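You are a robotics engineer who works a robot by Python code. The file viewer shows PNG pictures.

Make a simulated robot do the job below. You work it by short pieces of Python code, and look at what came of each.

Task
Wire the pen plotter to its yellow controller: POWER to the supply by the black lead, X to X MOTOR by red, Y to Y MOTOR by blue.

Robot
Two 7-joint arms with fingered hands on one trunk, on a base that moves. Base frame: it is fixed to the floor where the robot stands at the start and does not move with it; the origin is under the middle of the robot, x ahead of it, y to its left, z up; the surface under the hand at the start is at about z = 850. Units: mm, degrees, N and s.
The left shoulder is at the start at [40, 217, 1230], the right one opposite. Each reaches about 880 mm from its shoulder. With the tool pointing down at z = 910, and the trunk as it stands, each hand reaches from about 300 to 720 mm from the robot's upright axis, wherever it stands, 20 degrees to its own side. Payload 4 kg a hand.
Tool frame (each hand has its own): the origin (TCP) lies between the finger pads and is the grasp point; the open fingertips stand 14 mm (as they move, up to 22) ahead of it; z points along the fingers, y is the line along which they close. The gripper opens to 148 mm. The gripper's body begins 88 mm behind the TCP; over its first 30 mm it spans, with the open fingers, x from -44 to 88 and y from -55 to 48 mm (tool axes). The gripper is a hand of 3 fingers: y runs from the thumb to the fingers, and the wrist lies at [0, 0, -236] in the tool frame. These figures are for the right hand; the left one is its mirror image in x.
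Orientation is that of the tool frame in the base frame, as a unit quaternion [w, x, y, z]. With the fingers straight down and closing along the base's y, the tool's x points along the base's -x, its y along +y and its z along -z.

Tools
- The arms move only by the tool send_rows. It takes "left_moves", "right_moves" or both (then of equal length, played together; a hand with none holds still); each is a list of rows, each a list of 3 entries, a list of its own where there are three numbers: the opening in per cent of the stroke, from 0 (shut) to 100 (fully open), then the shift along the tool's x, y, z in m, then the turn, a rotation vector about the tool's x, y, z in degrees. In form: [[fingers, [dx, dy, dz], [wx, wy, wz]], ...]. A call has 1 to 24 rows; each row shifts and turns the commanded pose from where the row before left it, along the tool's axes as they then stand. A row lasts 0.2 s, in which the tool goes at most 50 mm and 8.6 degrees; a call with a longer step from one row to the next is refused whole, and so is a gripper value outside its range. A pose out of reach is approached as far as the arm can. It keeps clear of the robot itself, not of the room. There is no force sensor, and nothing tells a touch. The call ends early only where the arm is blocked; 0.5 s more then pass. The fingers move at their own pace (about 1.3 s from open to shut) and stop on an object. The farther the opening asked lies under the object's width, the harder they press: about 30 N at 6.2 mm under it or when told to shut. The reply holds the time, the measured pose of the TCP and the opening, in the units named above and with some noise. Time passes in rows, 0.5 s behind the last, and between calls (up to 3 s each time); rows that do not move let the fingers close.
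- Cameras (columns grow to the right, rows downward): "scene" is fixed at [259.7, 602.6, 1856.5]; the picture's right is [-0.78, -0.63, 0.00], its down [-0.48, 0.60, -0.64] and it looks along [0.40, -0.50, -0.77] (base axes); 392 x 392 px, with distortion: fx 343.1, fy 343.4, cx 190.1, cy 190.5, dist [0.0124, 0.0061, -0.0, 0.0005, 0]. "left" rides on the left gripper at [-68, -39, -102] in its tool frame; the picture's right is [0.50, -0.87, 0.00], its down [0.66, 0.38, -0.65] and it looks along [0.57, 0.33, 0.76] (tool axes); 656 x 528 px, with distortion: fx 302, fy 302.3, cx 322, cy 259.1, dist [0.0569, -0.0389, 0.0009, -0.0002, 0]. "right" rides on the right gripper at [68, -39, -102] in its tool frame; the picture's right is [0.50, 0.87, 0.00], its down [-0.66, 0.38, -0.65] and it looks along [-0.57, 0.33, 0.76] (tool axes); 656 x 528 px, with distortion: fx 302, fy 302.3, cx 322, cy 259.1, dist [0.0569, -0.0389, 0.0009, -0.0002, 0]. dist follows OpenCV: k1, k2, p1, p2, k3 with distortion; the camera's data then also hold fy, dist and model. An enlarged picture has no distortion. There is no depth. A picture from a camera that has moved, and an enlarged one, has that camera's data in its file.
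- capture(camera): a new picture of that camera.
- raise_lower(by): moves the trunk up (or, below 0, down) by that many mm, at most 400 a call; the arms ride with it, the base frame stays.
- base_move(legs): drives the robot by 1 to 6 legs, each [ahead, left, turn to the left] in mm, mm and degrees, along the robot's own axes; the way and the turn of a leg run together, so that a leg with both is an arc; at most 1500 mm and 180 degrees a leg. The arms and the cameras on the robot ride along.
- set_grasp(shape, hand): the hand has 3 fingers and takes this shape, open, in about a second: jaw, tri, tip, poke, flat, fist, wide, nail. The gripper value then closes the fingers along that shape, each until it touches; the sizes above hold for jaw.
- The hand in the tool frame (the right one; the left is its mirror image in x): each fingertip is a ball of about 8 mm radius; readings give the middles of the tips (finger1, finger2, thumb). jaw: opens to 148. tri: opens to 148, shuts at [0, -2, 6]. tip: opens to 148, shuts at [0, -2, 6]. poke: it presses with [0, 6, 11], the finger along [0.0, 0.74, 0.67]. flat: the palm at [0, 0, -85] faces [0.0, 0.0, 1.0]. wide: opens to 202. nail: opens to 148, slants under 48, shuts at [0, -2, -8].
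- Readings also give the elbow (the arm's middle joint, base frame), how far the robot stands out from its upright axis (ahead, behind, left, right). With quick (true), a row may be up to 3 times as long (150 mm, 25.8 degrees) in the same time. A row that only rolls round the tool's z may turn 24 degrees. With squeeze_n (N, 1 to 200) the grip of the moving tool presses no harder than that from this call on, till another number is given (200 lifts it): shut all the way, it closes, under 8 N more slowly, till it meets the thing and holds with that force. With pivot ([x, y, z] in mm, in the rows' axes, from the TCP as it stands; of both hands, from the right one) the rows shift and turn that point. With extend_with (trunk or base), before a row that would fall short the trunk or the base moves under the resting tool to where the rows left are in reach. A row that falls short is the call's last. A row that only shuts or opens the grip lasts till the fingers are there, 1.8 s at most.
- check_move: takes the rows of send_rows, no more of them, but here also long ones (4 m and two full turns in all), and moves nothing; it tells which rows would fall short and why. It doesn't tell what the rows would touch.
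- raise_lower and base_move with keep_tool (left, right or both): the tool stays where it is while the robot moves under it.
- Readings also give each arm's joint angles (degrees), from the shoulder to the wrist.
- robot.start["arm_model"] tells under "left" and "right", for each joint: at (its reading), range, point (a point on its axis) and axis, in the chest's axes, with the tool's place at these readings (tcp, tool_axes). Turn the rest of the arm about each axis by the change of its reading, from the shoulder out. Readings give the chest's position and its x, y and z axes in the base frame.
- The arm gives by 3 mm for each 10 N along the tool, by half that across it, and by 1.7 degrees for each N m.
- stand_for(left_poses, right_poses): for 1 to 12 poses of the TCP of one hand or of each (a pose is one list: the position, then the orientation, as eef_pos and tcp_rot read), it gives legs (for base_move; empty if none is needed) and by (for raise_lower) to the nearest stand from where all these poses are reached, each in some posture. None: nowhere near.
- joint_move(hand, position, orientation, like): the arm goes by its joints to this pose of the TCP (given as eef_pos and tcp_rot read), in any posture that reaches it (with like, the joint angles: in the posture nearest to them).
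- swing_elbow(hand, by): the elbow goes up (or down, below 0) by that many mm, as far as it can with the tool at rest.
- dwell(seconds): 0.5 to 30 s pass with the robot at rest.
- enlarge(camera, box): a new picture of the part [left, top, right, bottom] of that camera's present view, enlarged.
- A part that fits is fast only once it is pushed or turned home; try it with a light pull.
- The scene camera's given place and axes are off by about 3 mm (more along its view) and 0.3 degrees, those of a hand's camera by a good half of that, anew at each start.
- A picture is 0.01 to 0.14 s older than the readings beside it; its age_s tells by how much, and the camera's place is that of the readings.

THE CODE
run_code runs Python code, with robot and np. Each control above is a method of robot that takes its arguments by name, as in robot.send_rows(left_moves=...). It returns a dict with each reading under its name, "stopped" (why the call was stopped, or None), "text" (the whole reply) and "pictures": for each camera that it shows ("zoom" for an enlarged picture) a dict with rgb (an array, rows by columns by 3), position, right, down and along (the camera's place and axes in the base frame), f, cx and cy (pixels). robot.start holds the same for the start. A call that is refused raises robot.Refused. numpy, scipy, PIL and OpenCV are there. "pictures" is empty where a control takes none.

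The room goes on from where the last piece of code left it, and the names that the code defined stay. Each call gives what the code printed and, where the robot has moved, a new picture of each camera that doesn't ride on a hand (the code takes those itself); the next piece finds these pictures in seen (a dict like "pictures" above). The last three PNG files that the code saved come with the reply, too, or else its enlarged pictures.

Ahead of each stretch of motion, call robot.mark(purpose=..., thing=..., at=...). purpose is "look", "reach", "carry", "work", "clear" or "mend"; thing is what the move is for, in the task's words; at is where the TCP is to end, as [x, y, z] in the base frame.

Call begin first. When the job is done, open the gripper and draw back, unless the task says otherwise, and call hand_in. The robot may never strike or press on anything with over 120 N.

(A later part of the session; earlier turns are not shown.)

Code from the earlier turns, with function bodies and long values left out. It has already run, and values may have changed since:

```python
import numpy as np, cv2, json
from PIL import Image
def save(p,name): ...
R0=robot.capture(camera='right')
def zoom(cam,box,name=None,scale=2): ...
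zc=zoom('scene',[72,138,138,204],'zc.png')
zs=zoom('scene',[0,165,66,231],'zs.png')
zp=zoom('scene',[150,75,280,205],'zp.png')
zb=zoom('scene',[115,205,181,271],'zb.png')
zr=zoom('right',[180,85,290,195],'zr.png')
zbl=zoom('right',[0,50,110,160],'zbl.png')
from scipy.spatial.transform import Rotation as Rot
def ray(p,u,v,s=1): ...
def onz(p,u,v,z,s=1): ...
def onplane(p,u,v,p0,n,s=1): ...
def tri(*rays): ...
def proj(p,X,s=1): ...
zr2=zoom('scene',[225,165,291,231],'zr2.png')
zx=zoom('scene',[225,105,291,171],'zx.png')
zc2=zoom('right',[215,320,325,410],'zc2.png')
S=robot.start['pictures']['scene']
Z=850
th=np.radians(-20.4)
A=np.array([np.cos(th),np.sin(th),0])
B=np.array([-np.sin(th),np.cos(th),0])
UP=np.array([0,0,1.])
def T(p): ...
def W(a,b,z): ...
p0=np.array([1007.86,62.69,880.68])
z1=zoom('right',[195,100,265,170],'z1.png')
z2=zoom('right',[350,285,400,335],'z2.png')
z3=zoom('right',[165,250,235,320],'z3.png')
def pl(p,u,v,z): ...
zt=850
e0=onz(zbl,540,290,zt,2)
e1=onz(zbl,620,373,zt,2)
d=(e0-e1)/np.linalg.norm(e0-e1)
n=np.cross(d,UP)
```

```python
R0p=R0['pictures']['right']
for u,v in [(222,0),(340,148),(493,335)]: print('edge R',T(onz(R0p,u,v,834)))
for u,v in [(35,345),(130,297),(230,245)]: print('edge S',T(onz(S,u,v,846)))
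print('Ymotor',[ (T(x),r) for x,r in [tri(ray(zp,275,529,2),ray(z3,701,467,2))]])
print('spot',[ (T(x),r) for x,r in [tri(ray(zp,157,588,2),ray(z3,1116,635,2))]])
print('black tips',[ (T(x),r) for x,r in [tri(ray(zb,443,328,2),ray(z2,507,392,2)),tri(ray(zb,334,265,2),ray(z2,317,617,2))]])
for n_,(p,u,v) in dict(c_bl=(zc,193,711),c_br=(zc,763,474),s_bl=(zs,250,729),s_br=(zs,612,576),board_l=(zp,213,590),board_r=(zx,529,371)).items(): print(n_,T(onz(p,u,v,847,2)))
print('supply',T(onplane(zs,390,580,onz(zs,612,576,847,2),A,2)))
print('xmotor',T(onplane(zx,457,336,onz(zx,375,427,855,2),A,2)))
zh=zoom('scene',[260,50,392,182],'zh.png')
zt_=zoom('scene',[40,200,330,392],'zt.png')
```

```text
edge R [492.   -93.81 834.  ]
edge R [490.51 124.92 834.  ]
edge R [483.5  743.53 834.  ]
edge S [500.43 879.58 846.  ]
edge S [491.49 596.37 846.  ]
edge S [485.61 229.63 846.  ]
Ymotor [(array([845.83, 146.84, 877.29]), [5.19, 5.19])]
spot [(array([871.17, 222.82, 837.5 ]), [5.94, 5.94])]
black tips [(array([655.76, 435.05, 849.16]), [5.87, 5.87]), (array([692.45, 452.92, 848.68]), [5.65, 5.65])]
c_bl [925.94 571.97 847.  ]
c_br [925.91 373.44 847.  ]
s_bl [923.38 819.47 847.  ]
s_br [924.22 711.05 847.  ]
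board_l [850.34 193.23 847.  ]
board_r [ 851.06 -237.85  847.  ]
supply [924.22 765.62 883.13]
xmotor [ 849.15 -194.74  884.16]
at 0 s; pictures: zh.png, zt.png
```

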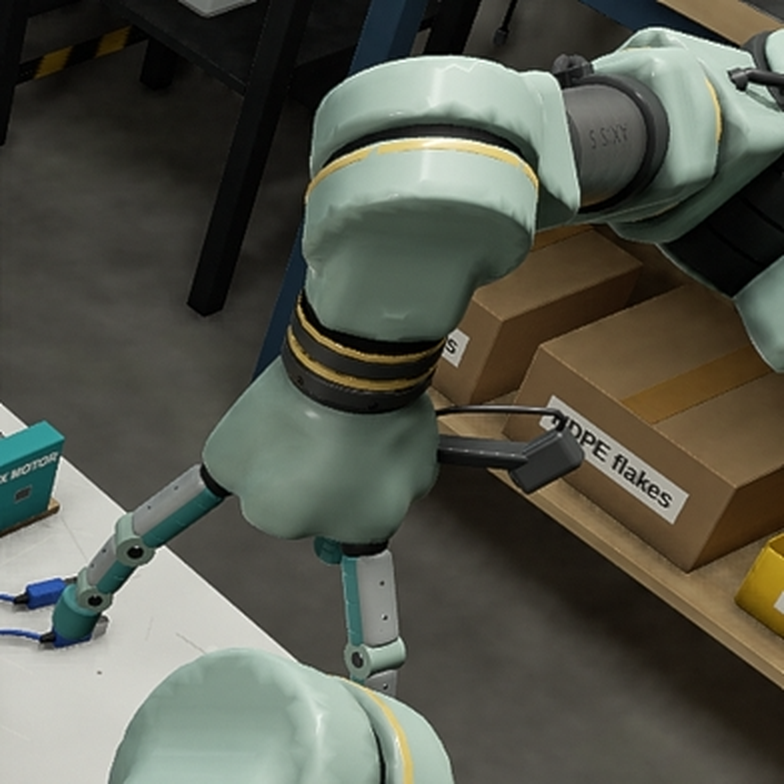

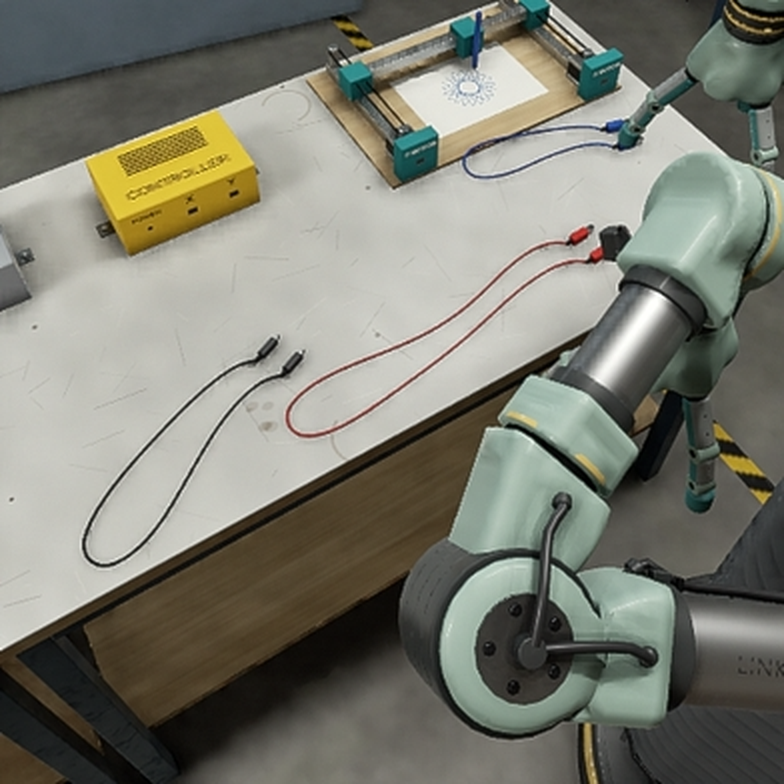

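```python
za=zoom('left',[270,310,380,420],'za.png',1)
zb_=zoom('left',[10,80,210,280],'zb_.png',1)
AM=robot.start['arm_model']
def fk(hand,q,full=False):
    m=AM[hand]; M=np.eye(4); pts=[]
    for i in range(7):
        ax=np.array(m['axis'][i]); ax=ax/np.linalg.norm(ax); p=np.array(m['point'][i])
        pts.append(M[:3,:3]@p+M[:3,3])
        Rm=Rot.from_rotvec(ax*np.radians(q[i]-m['at'][i])).as_matrix()
        Mi=np.eye(4); Mi[:3,:3]=Rm; Mi[:3,3]=p-Rm@p
        M=M@Mi
    P=M[:3,:3]@np.array(m['tcp'])+M[:3,3]; Rr=M[:3,:3]@np.array(m['tool_axes']).T
    return (P,Rr,np.array(pts)) if full else (P,Rr)
def q2R(q): return Rot.from_quat([q[1],q[2],q[3],q[0]]).as_matrix()
def R2q(R): q=Rot.from_matrix(R).as_quat(); return [float(q[3]),float(q[0]),float(q[1]),float(q[2])]
for h in ['left','right']:
    print(fk(h,robot.start[h+'_joint angles'],True))
print([m for m in dir(robot) if not m.startswith('_')])
```

```text
(array([329.08, 176.98, -50.5 ]), array([[-1.  ,  0.  ,  0.01],
       [ 0.  ,  1.  ,  0.  ],
       [-0.01,  0.  , -1.  ]]), array([[ 34.7 , 146.  ,   1.  ],
       [ 34.7 , 216.2 ,   1.  ],
       [111.56, 290.24,  25.99],
       [306.28, 441.9 ,  99.05],
       [330.89, 359.45, 136.5 ],
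       [327.67, 176.92, 185.2 ],
       [327.93, 176.96, 130.2 ]]))
(array([ 424.42, -125.28,  -35.46]), array([[-1.  , -0.  ,  0.01],
       [-0.  ,  1.  ,  0.  ],
       [-0.01,  0.  , -1.  ]]), array([[  34.7 , -146.8 ,    0.9 ],
       [  34.7 , -216.9 ,    0.9 ],
       [ 123.4 , -273.18,   32.03],
       [ 342.79, -379.24,  115.2 ],
       [ 386.55, -303.79,  149.86],
       [ 422.76, -125.44,  200.24],
       [ 423.17, -125.4 ,  145.24]]))
['Refused', 'start']
at 0 s; pictures: za.png, zb_.png
```

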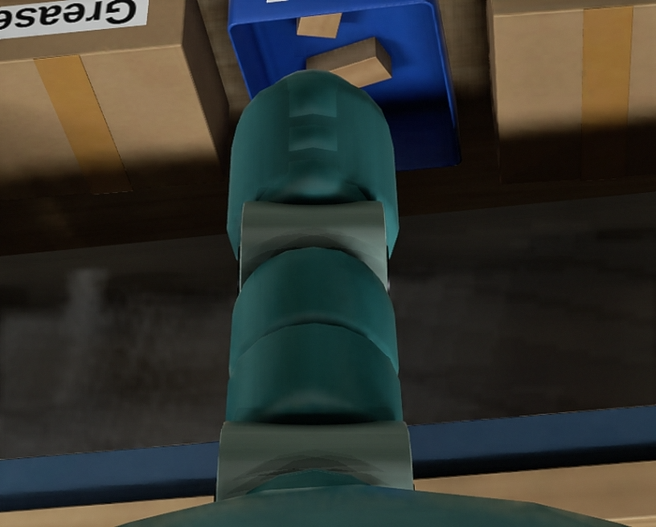

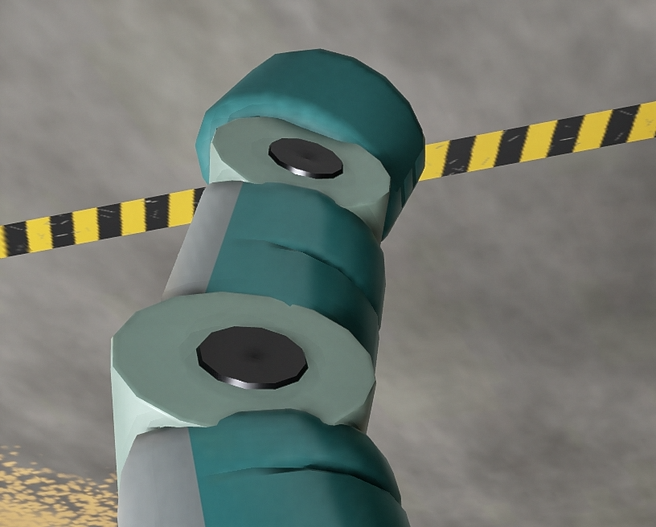

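```python
def mark(purpose,thing,at): robot.mark(purpose=purpose,thing=thing,at=[round(float(x),1) for x in at])
st=robot.start
mark('reach','black lead',W(165+340,370+178,1174))
st=robot.base_move(legs=[[231,337,-20.3]])
print(st['text'])
print(T([*st['robot x, y, heading'][:2],0]))
R1=robot.capture(camera='right')['pictures']['right']; save(R1,'r1.png')
L1=robot.capture(camera='left')['pictures']['left']; save(L1,'l1.png')
```

```text
time_s: 2.7
left_eef_pos: [665.1, 339.4, 1175.0]
left_tcp_rot: [0.0, 0.174, 0.985, 0.001]
left_width: 147.9
left_shape: jaw
left_fingertips: [[-71.1, 40.9, 6.9], [70.9, 40.8, 6.1], [-0.2, -81.6, 7.3]]
left_joint angles: [107.7, 42.5, -71.5, 127.4, -109.1, 132.7, -47.7]
left_elbow: [733.9, 598.4, 1324.5]
right_eef_pos: [650.6, 23.6, 1188.7]
right_tcp_rot: [-0.001, 0.175, 0.985, 0.002]
right_width: 147.9
right_shape: jaw
right_fingertips: [[71.0, 40.3, 5.8], [-71.3, 40.7, 6.4], [0.1, -81.5, 5.2]]
right_joint angles: [109.1, 31.0, -78.7, 104.8, -117.4, 133.4, 119.3]
right_elbow: [485.7, -186.6, 1344.3]
trunk travel left (down, up): [-400.0, 106.0]
robot x, y, heading: [287.2, 290.2, -20.0]
stands out: [515.0, 276.0, 512.0, 448.0]
chest position: [292.1, 287.1, 1230.1]
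chest axes: [[0.9392, -0.3434, -0.0028], [0.3434, 0.9392, 0.0016], [0.0021, -0.0025, 1.0]]
[168.03 372.11   0.  ]
at 3 s; pictures: scene, r1.png, l1.png
```

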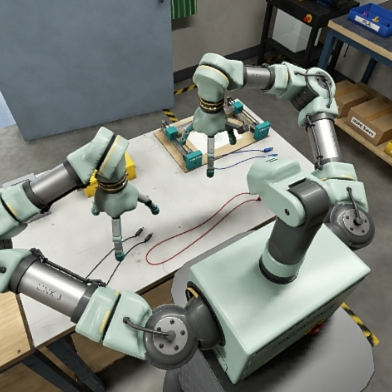

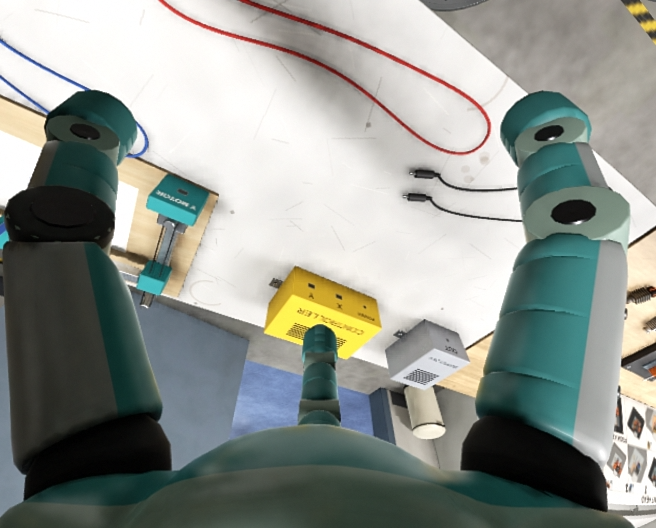

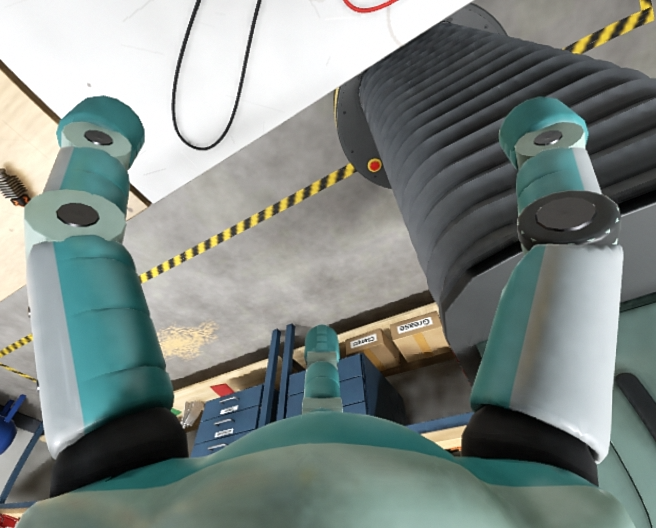

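```python
y1=zoom('right',[395,155,465,211],'y1.png')
y2=zoom('right',[290,260,390,340],'y2.png')
y3=zoom('right',[390,310,480,382],'y3.png')
```

```text
at 3 s; pictures: y1.png, y2.png, y3.png
```

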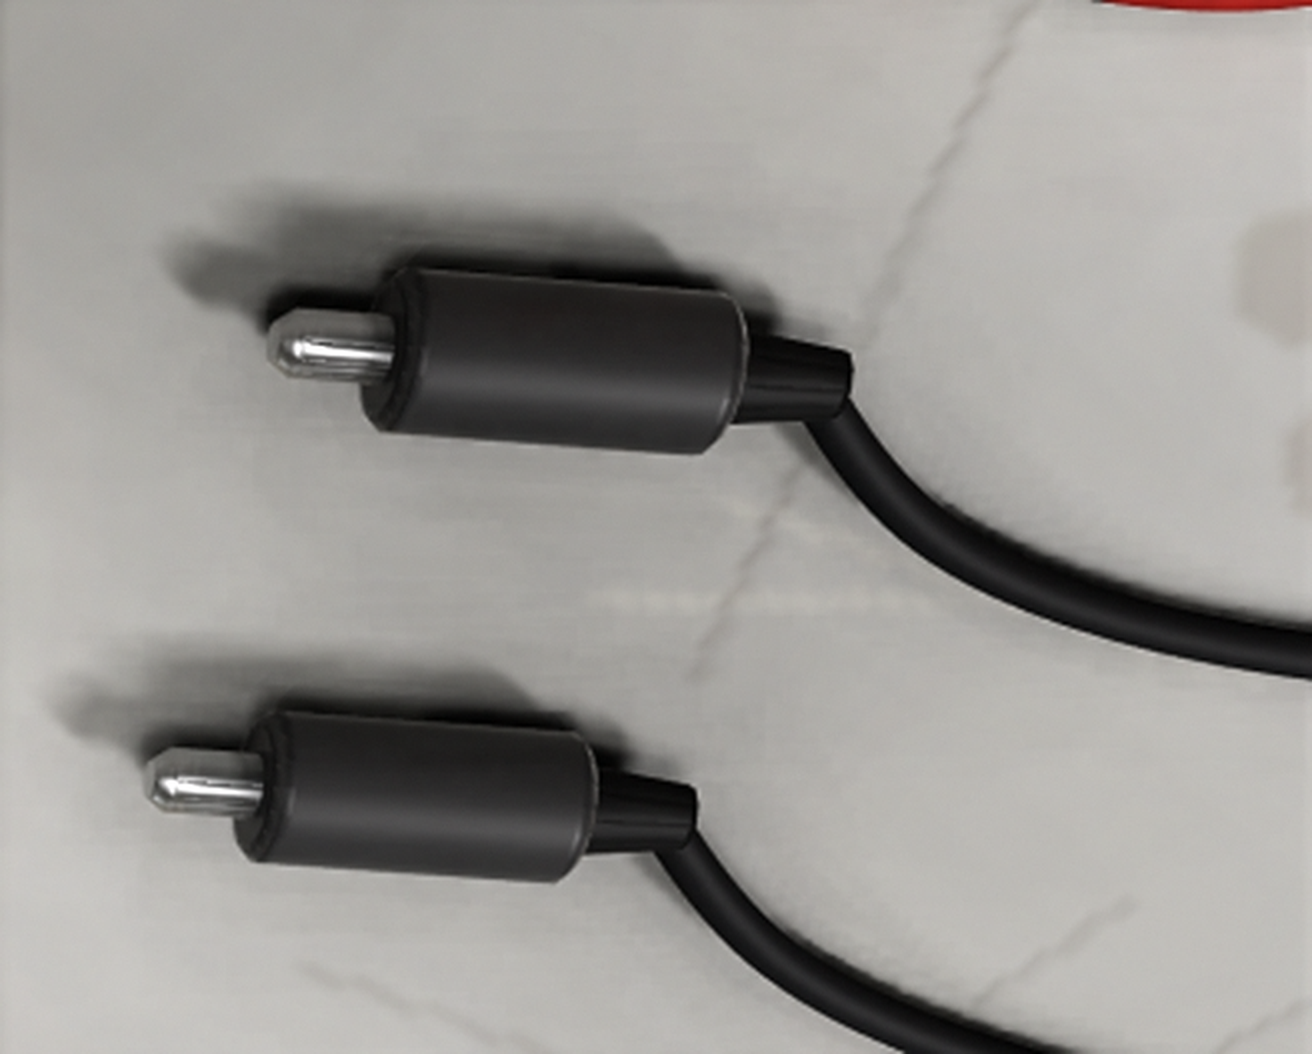

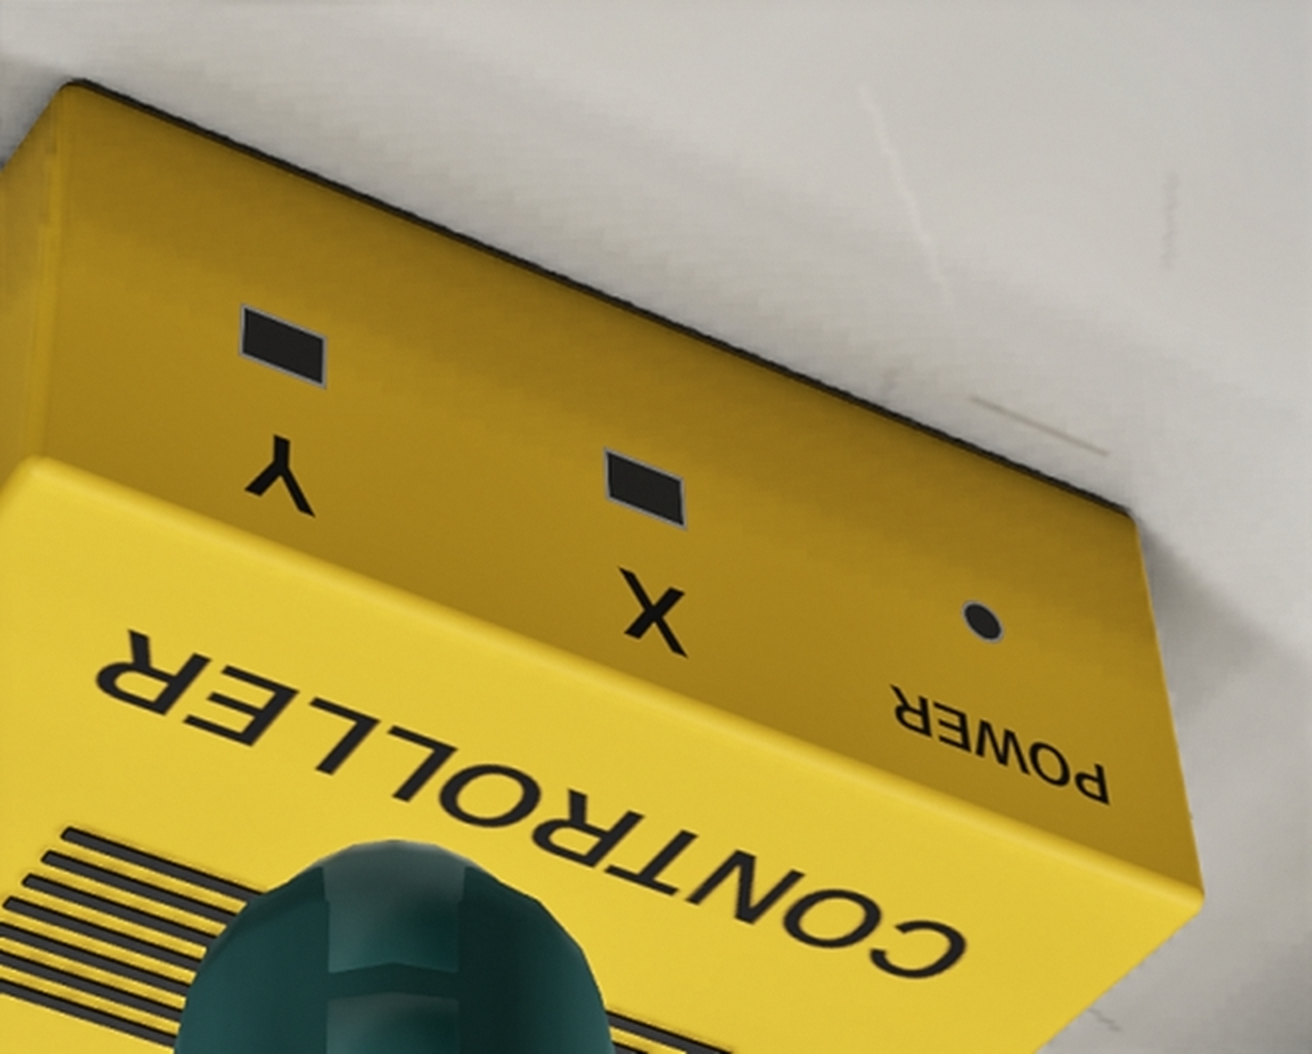

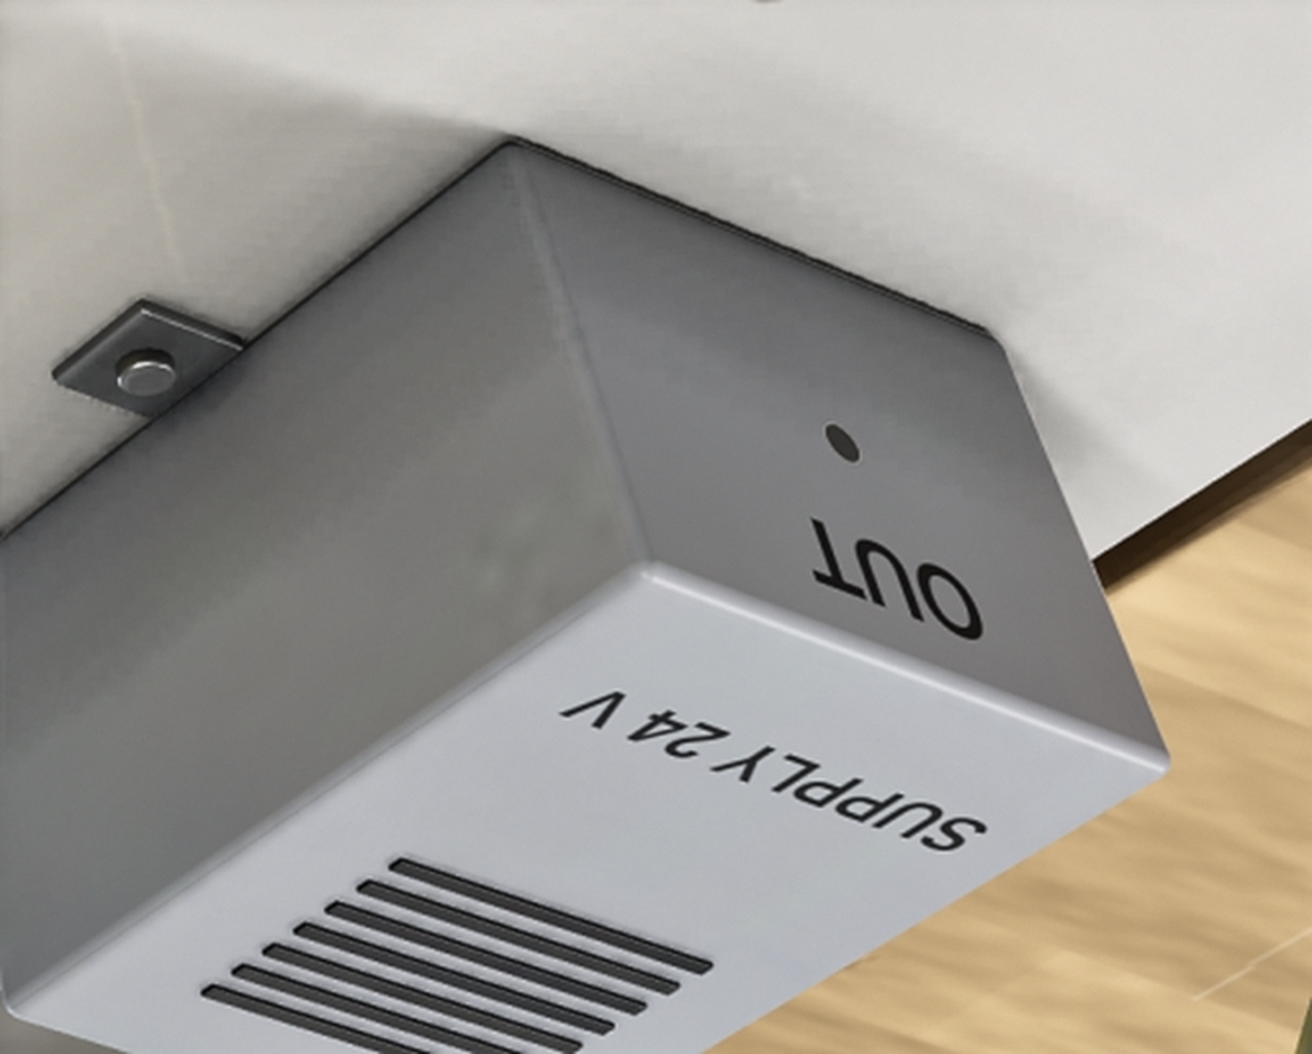

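```python
def tt(n,*r):
    x,res=tri(*r); print(n,T(x),res); return x
tt('Y',ray(zc2,693,413,2),ray(y2,283,346,2))
tt('X',ray(zc2,906,538,2),ray(y2,645,489,2))
tt('corner',ray(zc2,583,172,2),ray(y2,76,80,2))
tt('tip near',ray(z2,507,392,2),ray(y1,270,342,2))
tt('tip far',ray(z2,317,617,2),ray(y1,147,780,2))
tt('boot near',ray(z2,900,515,2),ray(y1,843,386,2))
tt('boot far',ray(z2,702,727,2),ray(y1,688,820,2))
tt('scratch',ray(z2,997,833,2),ray(y1,1133,904,2))
tt('scratch',ray(z2,733,632,2),ray(y1,693,678,2))
tt('power',ray(zc,281,590,2),ray(y2,983,621,2))
tt('supply',ray(zs,390,580,2),ray(y3,842,443,2))
tt('Y',ray(zc,648,438,2),ray(y2,283,346,2))
# noise of the camera pose readings
ps=[robot.capture(camera='right')['pictures']['right'] for i in range(6)]
for p in ps: print(p['position'],np.array(p['along'])*100,np.array(p['right'])*100)
print(robot.capture(camera='right').keys())
```

```text
Y [909.86 403.99 883.76] [0.88, 0.88]
X [909.63 467.01 883.73] [0.94, 0.94]
corner [911.56 367.57 844.02] [1.15, 1.15]
tip near [645.16 427.57 853.85] [1.5, 1.5]
tip far [681.71 445.66 852.95] [1.49, 1.49]
boot near [624.58 470.92 853.48] [1.58, 1.58]
boot far [661.45 489.93 851.29] [1.37, 1.37]
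scratch [649.3  533.38 846.22] [1.46, 1.46]
scratch [652.17 483.03 847.23] [1.49, 1.49]
power [918.4  534.76 882.12] [6.64, 6.64]
supply [913.97 764.9  885.28] [6.1, 6.1]
Y [922.61 408.85 878.47] [6.6, 6.6]
[ 572.8    8.8 1292.6] [ 64.47  11.39 -75.59] [-17.08  98.53   0.28]
[ 572.8    8.8 1292.6] [ 64.47  11.39 -75.59] [-17.08  98.53   0.28]
[ 572.8    8.8 1292.6] [ 64.47  11.39 -75.59] [-17.08  98.53   0.28]
[ 572.8    8.8 1292.6] [ 64.47  11.39 -75.59] [-17.08  98.53   0.28]
[ 572.8    8.8 1292.6] [ 64.47  11.39 -75.59] [-17.08  98.53   0.28]
[ 572.8    8.8 1292.6] [ 64.47  11.39 -75.59] [-17.08  98.53   0.28]
dict_keys(['stopped', 'text', 'taken', 'pictures'])
at 3 s; pictures: none, as the robot has not moved
```

```python
from scipy.spatial.transform import Slerp
from scipy.interpolate import CubicSpline, PchipInterpolator
def GR(psi,p):
    f=np.cos(np.radians(psi))*A+np.sin(np.radians(psi))*B; l=np.cross(UP,f); p=np.radians(p)
    z=np.sin(p)*f-np.cos(p)*UP; y=-(np.cos(p)*f+np.sin(p)*UP)
    return np.c_[np.cross(y,z),y,z]
def FWD(psi): return np.cos(np.radians(psi))*A+np.sin(np.radians(psi))*B
def gpose(P,psi,p,Rr=17):
    R=GR(psi,p); return (np.array(P)-R@np.array([0,Rr/2,6.]),R)
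def meas(h='left',s=None):
    s=s or st; return (np.array(s[h+'_eef_pos'],float),q2R(s[h+'_tcp_rot']))
cmd={'left':meas('left'),'right':meas('right')}
grip={'left':100.,'right':100.}
def rows_from(p0,poses,gs):
    rows=[];P,R=p0
    for (P1,R1),g in zip(poses,gs):
        d=R.T@(P1-P)/1000; w=np.degrees(Rot.from_matrix(R.T@R1).as_rotvec())
        rows.append([float(g),[float(x) for x in d],[float(x) for x in w]]); P,R=P1,R1
    return rows
def path(p0,wps,vmax=40,wmax=7.5,n=None,ease=True):
    # smooth path through the waypoints, eased at both ends
    ps=[p0]+list(wps); P=np.array([p[0] for p in ps]); Rs=Rot.from_matrix(np.array([p[1] for p in ps]))
    seg=[max(np.linalg.norm(P[i+1]-P[i])/vmax,np.degrees((Rs[i].inv()*Rs[i+1]).magnitude())/wmax,1e-3) for i in range(len(ps)-1)]
    t=np.r_[0,np.cumsum(seg)]
    fP=PchipInterpolator(t,np.array([T(x) for x in P])); fR=Slerp(t,Rs)
    N=n or max(1,int(np.ceil(t[-1]))+(2 if ease and t[-1]>1.5 else 0))
    while True:
        v=np.ones(N)
        if ease and N>=4: v[0]=v[-1]=0.4; v[1]=v[-2]=0.8
        s=np.clip(np.cumsum(v)/v.sum()*t[-1],0,t[-1])
        poses=[(W(*fP(x)),fR(x).as_matrix()) for x in s]
        rr=rows_from(p0,poses,[0]*N)
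        if max(np.linalg.norm(r[1]) for r in rr)<0.0495 and max(np.linalg.norm(r[2]) for r in rr)<8.5: return poses
        N+=1
def show(h='left'):
    P,R=meas(h); Pc,Rc=cmd[h]
    print(h,'t',st['time_s'],'stopped',st['stopped'],'TCP',T(P),'err(a,b,z)',T(P-Pc),'rot err',T(np.degrees(Rot.from_matrix(R@Rc.T).as_rotvec())),'w',st[h+'_width'])
    print('  tips',st[h+'_fingertips'],'-> ',[T(P+R@np.array(t)).round(1).tolist() for t in st[h+'_fingertips']])
    print('  q',st[h+'_joint angles'],'elbow',T(st[h+'_elbow']),'chest',T(st['chest position']))
def send(poses,gs=None,h='left',**kw):
    global st
    if gs is None: gs=grip[h]
    if np.isscalar(gs): gs=[gs]*len(poses)
    for i in range(0,len(poses),24):
        rows=rows_from(cmd[h],poses[i:i+24],gs[i:i+24])
        st=robot.send_rows(**{h+'_moves':rows},**kw)
        cmd[h]=poses[i:i+24][-1]; grip[h]=gs[i:i+24][-1]
        if st['stopped']: print('STOPPED',st['text']); break
    show(h); return st
def check(wps,h='left'):
    r=robot.check_move(**{h+'_moves':rows_from(cmd[h],wps,[grip[h]]*len(wps))}); print(r['text']); return r
def pct(w): return w/148*100
wps=[gpose(W(660,490,960),-64,60),gpose(W(668,475,853),-64,60),gpose(W(700,500,930),-50,60),gpose(W(850,765,890),0,60),gpose(W(895,765,885),0,60),
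     gpose(W(800,700,960),-20,60),gpose(W(632,457,853),-64,60),gpose(W(700,500,930),-50,60),gpose(W(895,533,885),0,60),gpose(W(800,400,960),-30,60),gpose(W(580,18,853),-85,60),gpose(W(700,300,930),-50,60),gpose(W(895,470,885),0,60)]
r=check(wps); print(r.keys())
```

```text
every row is in reach
left fingertips at the last pose, as now bent (base frame): [[1013.0, 201.0, 858.0], [963.0, 68.0, 858.0], [1045.0, 113.0, 964.0]]
dict_keys(['stopped', 'text', 'every row is in reach', 'left fingertips at the last pose, as now bent (base frame)', 'pictures'])
at 3 s; pictures: scene
```

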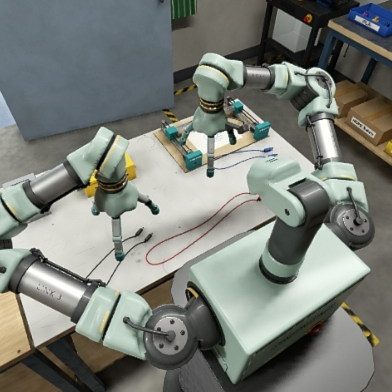

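```python
pre=gpose(W(672,479,950)-40*FWD(-65),-65,58)
mark('reach','black lead plug',gpose(W(672,479,855),-65,58)[0])
ps=path(cmd['left'],[pre]); n=len(ps)
send(ps,list(np.linspace(100,pct(29),n+1)[1:]))
def cap(name,cam='left',scale=2):
    p=robot.capture(camera=cam)['pictures'][cam]
    im=Image.fromarray(p['rgb']); im.resize((im.width*scale,im.height*scale),Image.LANCZOS).save(name); return p
L2=cap('l2.png'); st2=st
y4=zoom('right',[380,80,560,224],'y4.png')
```

```text
left t 6.3 stopped None TCP [655.01 515.45 961.  ] err(a,b,z) [ 0.16 -0.34  0.61] rot err [ 0.17  0.12 -0.04] w 28.5
  tips [[-19.6, 10.9, 6.0], [18.8, 11.0, 5.6], [-0.1, -22.6, 6.3]] ->  [[672.5, 524.4, 948.6], [637.5, 508.5, 948.7], [662.4, 499.7, 976.8]]
  q [38.4, 56.4, -48.5, 115.8, -106.1, 49.3, -39.2] elbow [ 358.73  881.21 1069.5 ] chest [ 173.57  373.   1230.2 ]
at 6 s; pictures: scene, l2.png, y4.png
```

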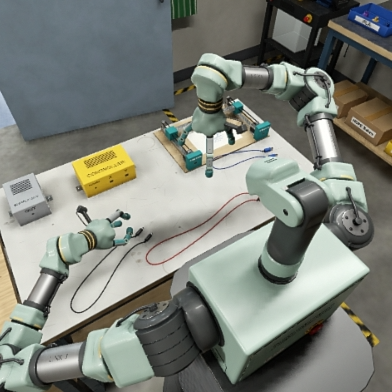

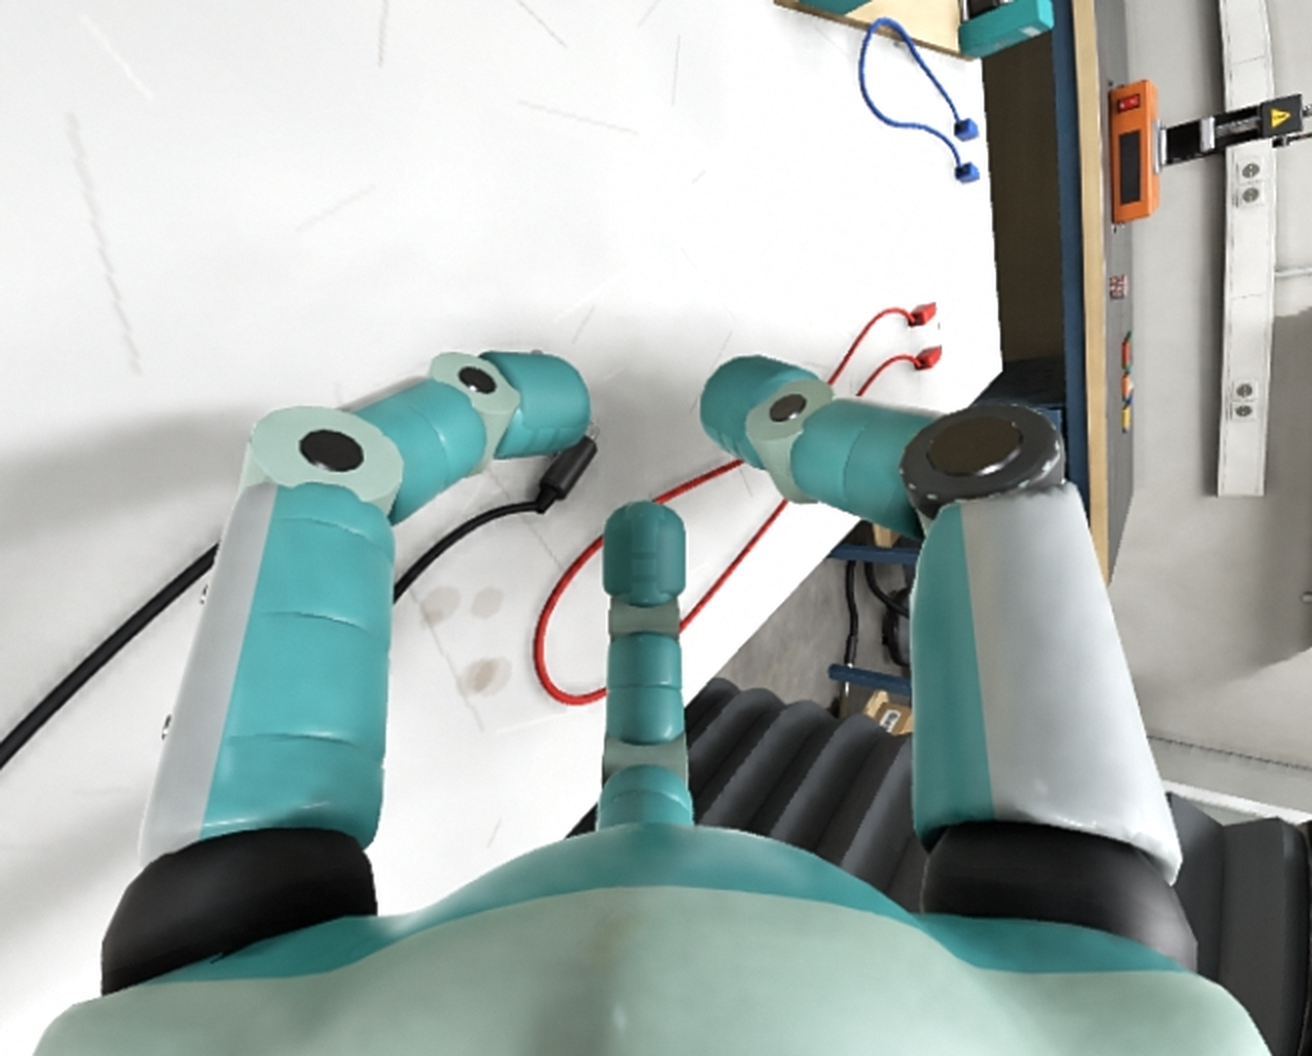

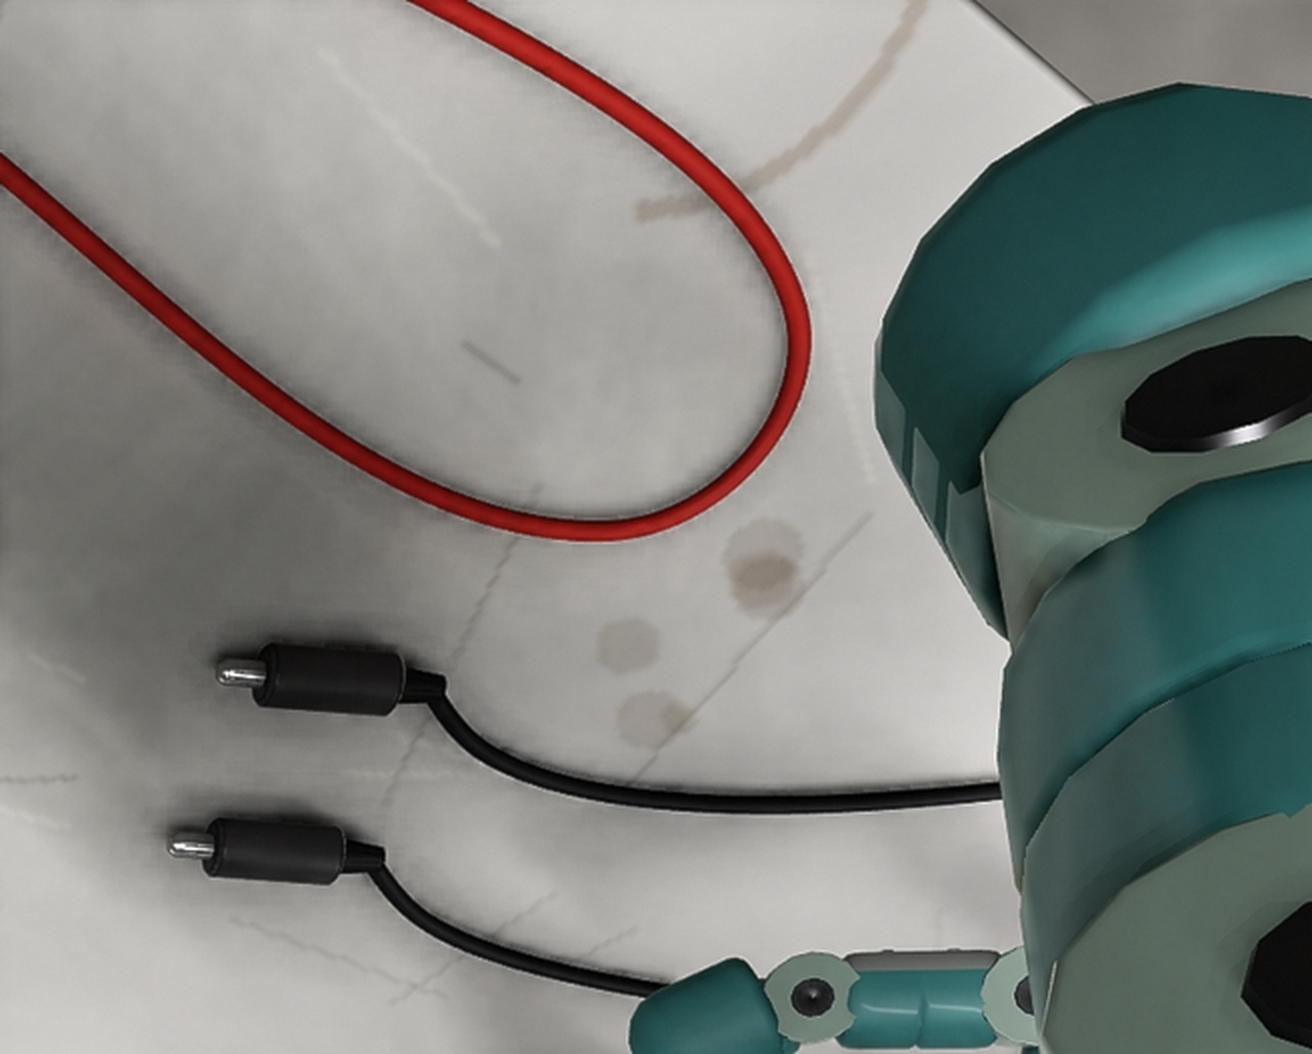

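```python
P,R=meas()
rad=np.array([-0.866,0.5,0]); tan=np.array([-0.5,-0.866,0])
for off in (8.5,10):
  for n_,(u,v) in dict(PIP=(332,448),DIP=(477,379)).items():
    X=R.T@(onplane(L2,u,v,P+R@tan*off,R@tan,2)-P); print(n_,off,'r',round(X@rad,1),'z',round(X[2],1))
print('cam in tool',R.T@(L2['position']-P), R.T@np.c_[L2['right'],L2['down'],L2['along']])
for t in st['left_fingertips']: print(proj(L2,P+R@np.array(t),2))
x1=zoom('left',[190,190,330,380],'x1.png',2)
x2=zoom('scene',[110,215,176,281],'x2.png',2)
y5=zoom('right',[440,185,540,265],'y5.png',2)
```

```text
PIP 8.5 r 50.5 z -37.0
DIP 8.5 r 37.9 z -6.4
PIP 10 r 50.2 z -38.7
DIP 10 r 38.0 z -8.9
cam in tool [ -66.39  -38.71 -102.05] [[ 0.5   0.66  0.57]
 [-0.87  0.38  0.33]
 [ 0.   -0.65  0.76]]
[[548.69 416.06]]
[[641.81 537.11]]
[[736.99 416.28]]
at 6 s; pictures: x1.png, x2.png, y5.png
```

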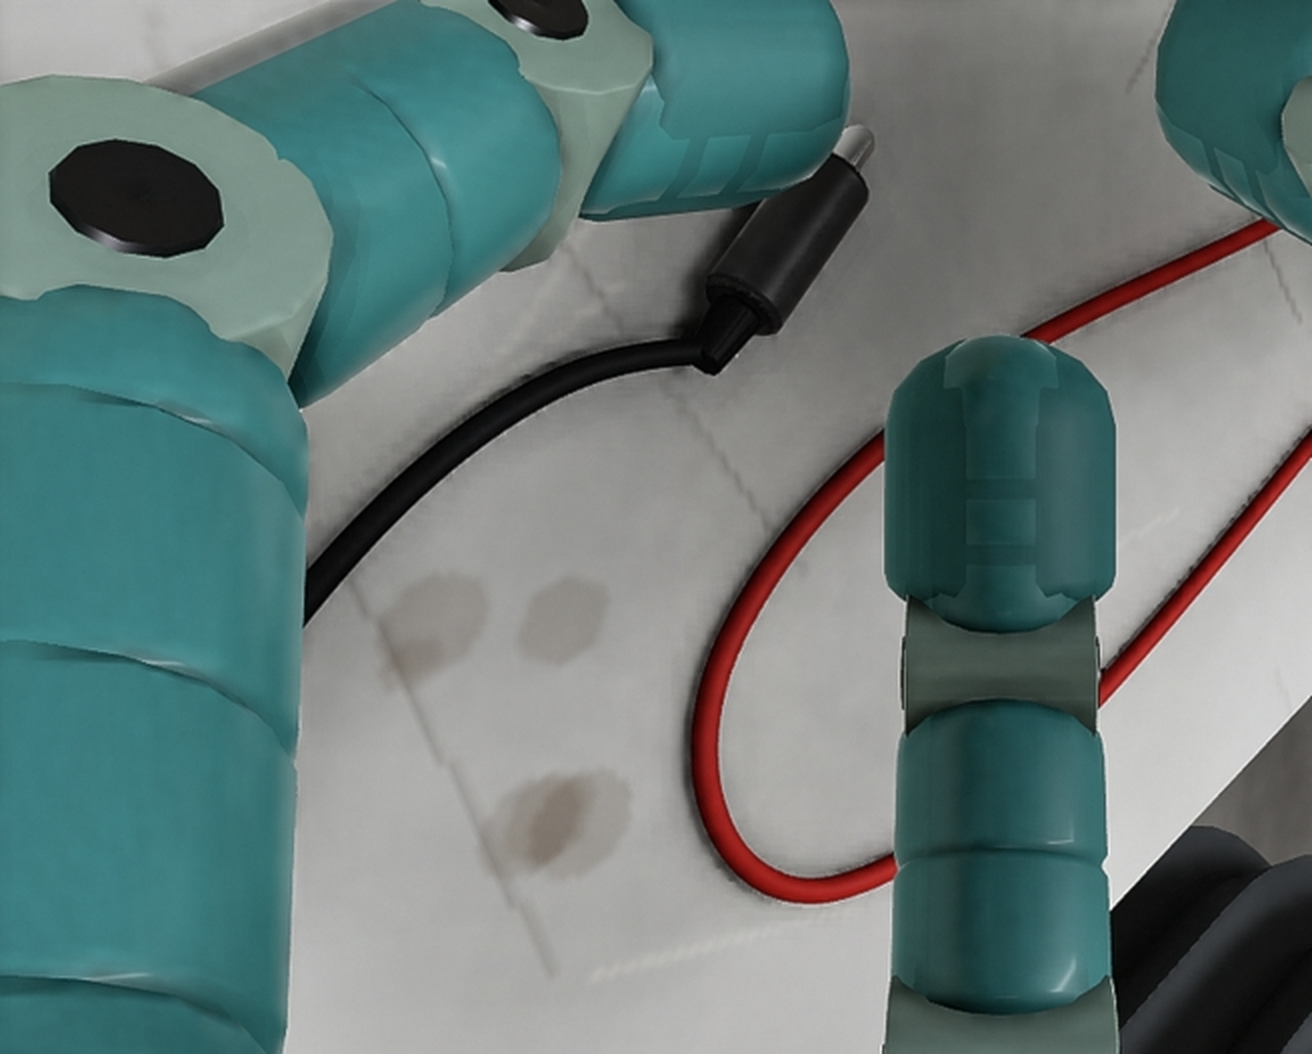

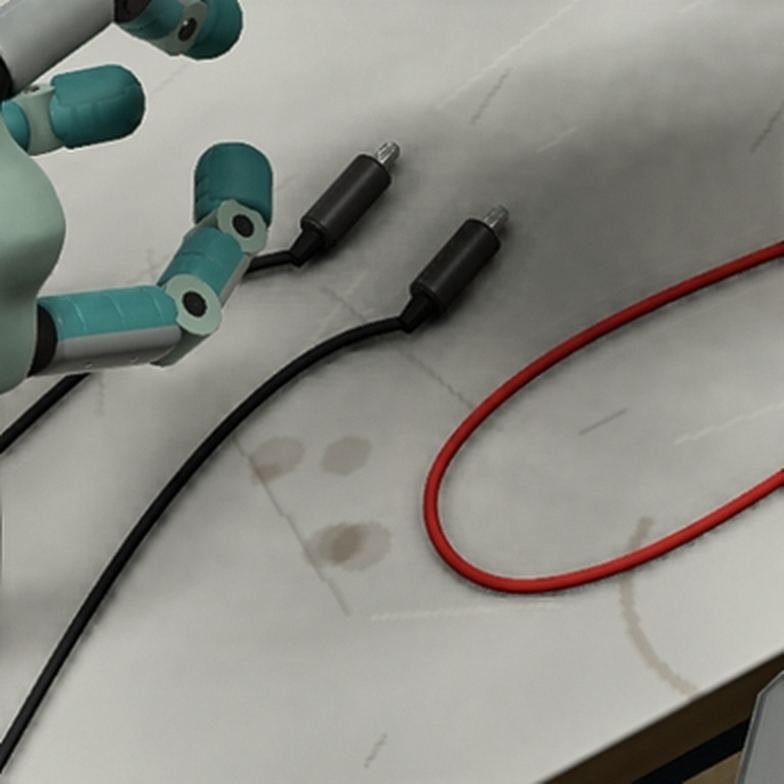

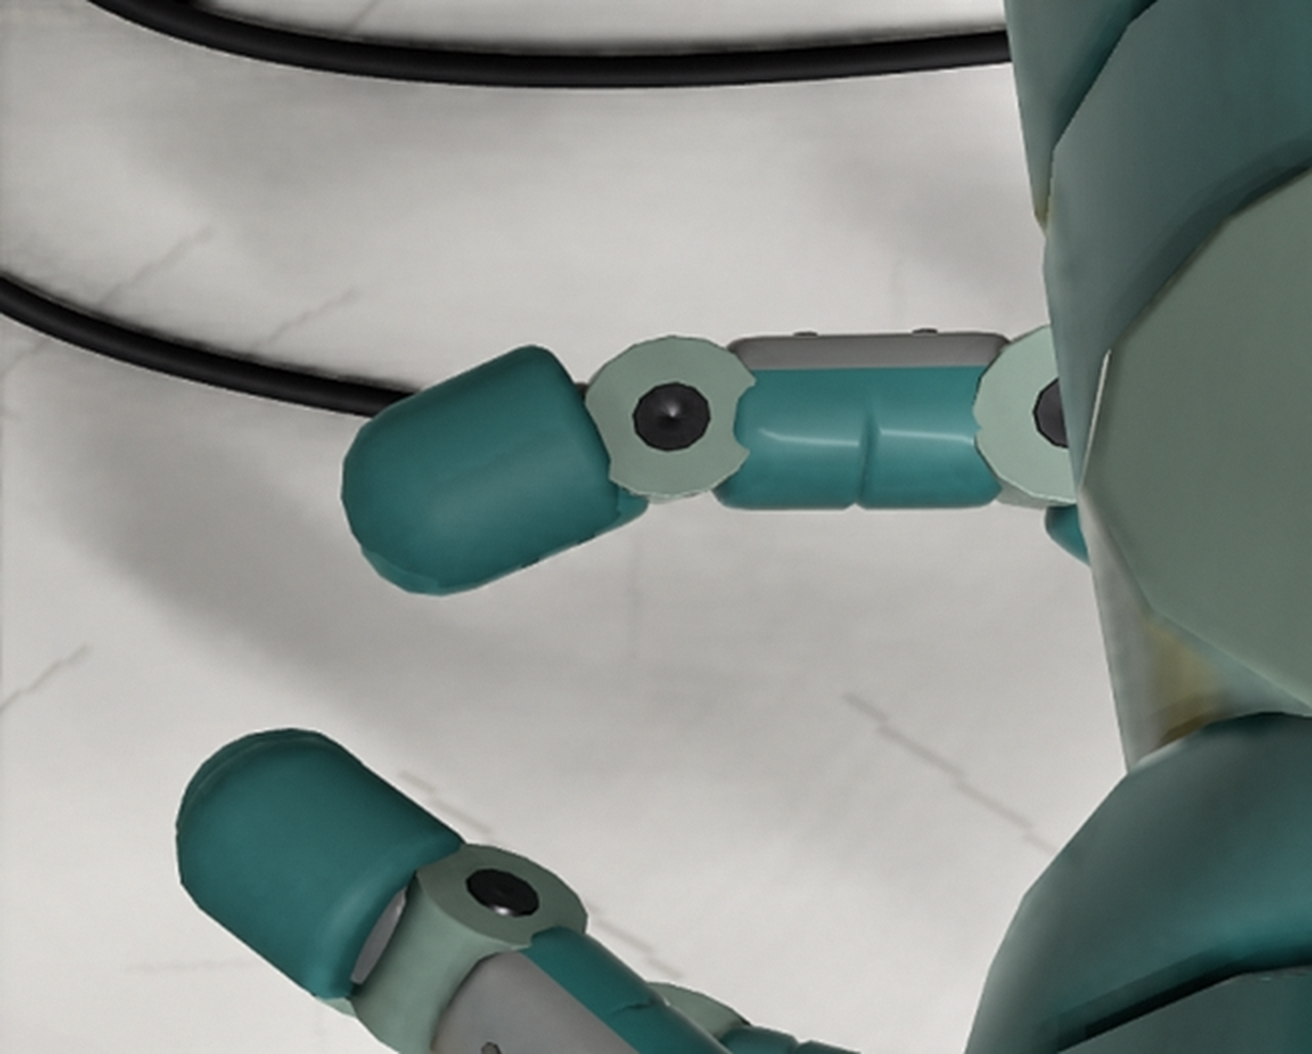

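```python
for n_,l,r,s_ in [('stain',(563,620),(628,644),(346,455)),('scr end',(552,973),(871,513),(349,613)),('boot',(708,358),(440,690),(406,323)),('tip',(864,130),(218,671),(502,209))]:
    tt(n_+' L-R',ray(x1,*l,2),ray(y4,*r,2)); tt(n_+' L-S',ray(x1,*l,2),ray(x2,*s_,2))
for n_,(u,v) in dict(ntip=(270,342),nfront=(392,350),nback=(735,373),nboot=(843,386),ftip=(147,780),ffront=(265,786),fback=(588,808),fboot=(688,820),s1=(570,280),s2=(560,444)).items(): print(n_,T(onz(y1,u,v,852,2)))
```

```text
stain L-R [599.59 500.32 847.79] [0.58, 0.58]
stain L-S [605.89 508.97 861.67] [1.63, 1.63]
scr end L-R [555.55 520.9  847.96] [0.64, 0.64]
scr end L-S [563.28 527.7  859.01] [2.39, 2.39]
boot L-R [625.39 469.24 855.58] [0.69, 0.69]
boot L-S [630.35 478.92 869.36] [0.3, 0.3]
tip L-R [645.7  427.35 854.36] [0.7, 0.7]
tip L-S [649.83 439.55 869.06] [0.79, 0.79]
ntip [644.34 429.27 852.  ]
nfront [639.85 438.4  852.  ]
nback [627.19 464.19 852.  ]
nboot [623.56 472.71 852.  ]
ftip [680.72 446.9  852.  ]
ffront [676.04 456.13 852.  ]
fback [663.58 481.86 852.  ]
fboot [660.09 490.22 852.  ]
s1 [627.94 446.82 852.  ]
s2 [639.17 456.1  852.  ]
at 6 s; pictures: none, as the robot has not moved
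```

```python
Pk=W(667.9,475.3,857); psi=-64.7
g=gpose(Pk+np.array([0,0,22])-3*FWD(psi),psi,58,16)
send(path(cmd['left'],[g],vmax=30))
L3=cap('l3.png'); st3=st
x3=zoom('left',[240,150,400,290],'x3.png',2)
y6=zoom('right',[390,150,490,230],'y6.png',2)
```

```text
left t 8.4 stopped None TCP [666.57 479.2  889.5 ] err(a,b,z) [0.31 0.42 0.54] rot err [ 0.17  0.12 -0.34] w 28.5
  tips [[-19.6, 10.9, 6.0], [20.2, 11.1, 5.8], [-0.1, -22.6, 6.3]] ->  [[684.0, 488.1, 877.1], [647.8, 471.6, 877.0], [674.0, 463.5, 905.3]]
  q [34.7, 48.0, -52.6, 107.9, -111.1, 44.4, -41.6] elbow [ 371.17  844.33 1024.2 ] chest [ 173.64  372.81 1230.2 ]
at 8 s; pictures: scene, l3.png, x3.png, y6.png
```

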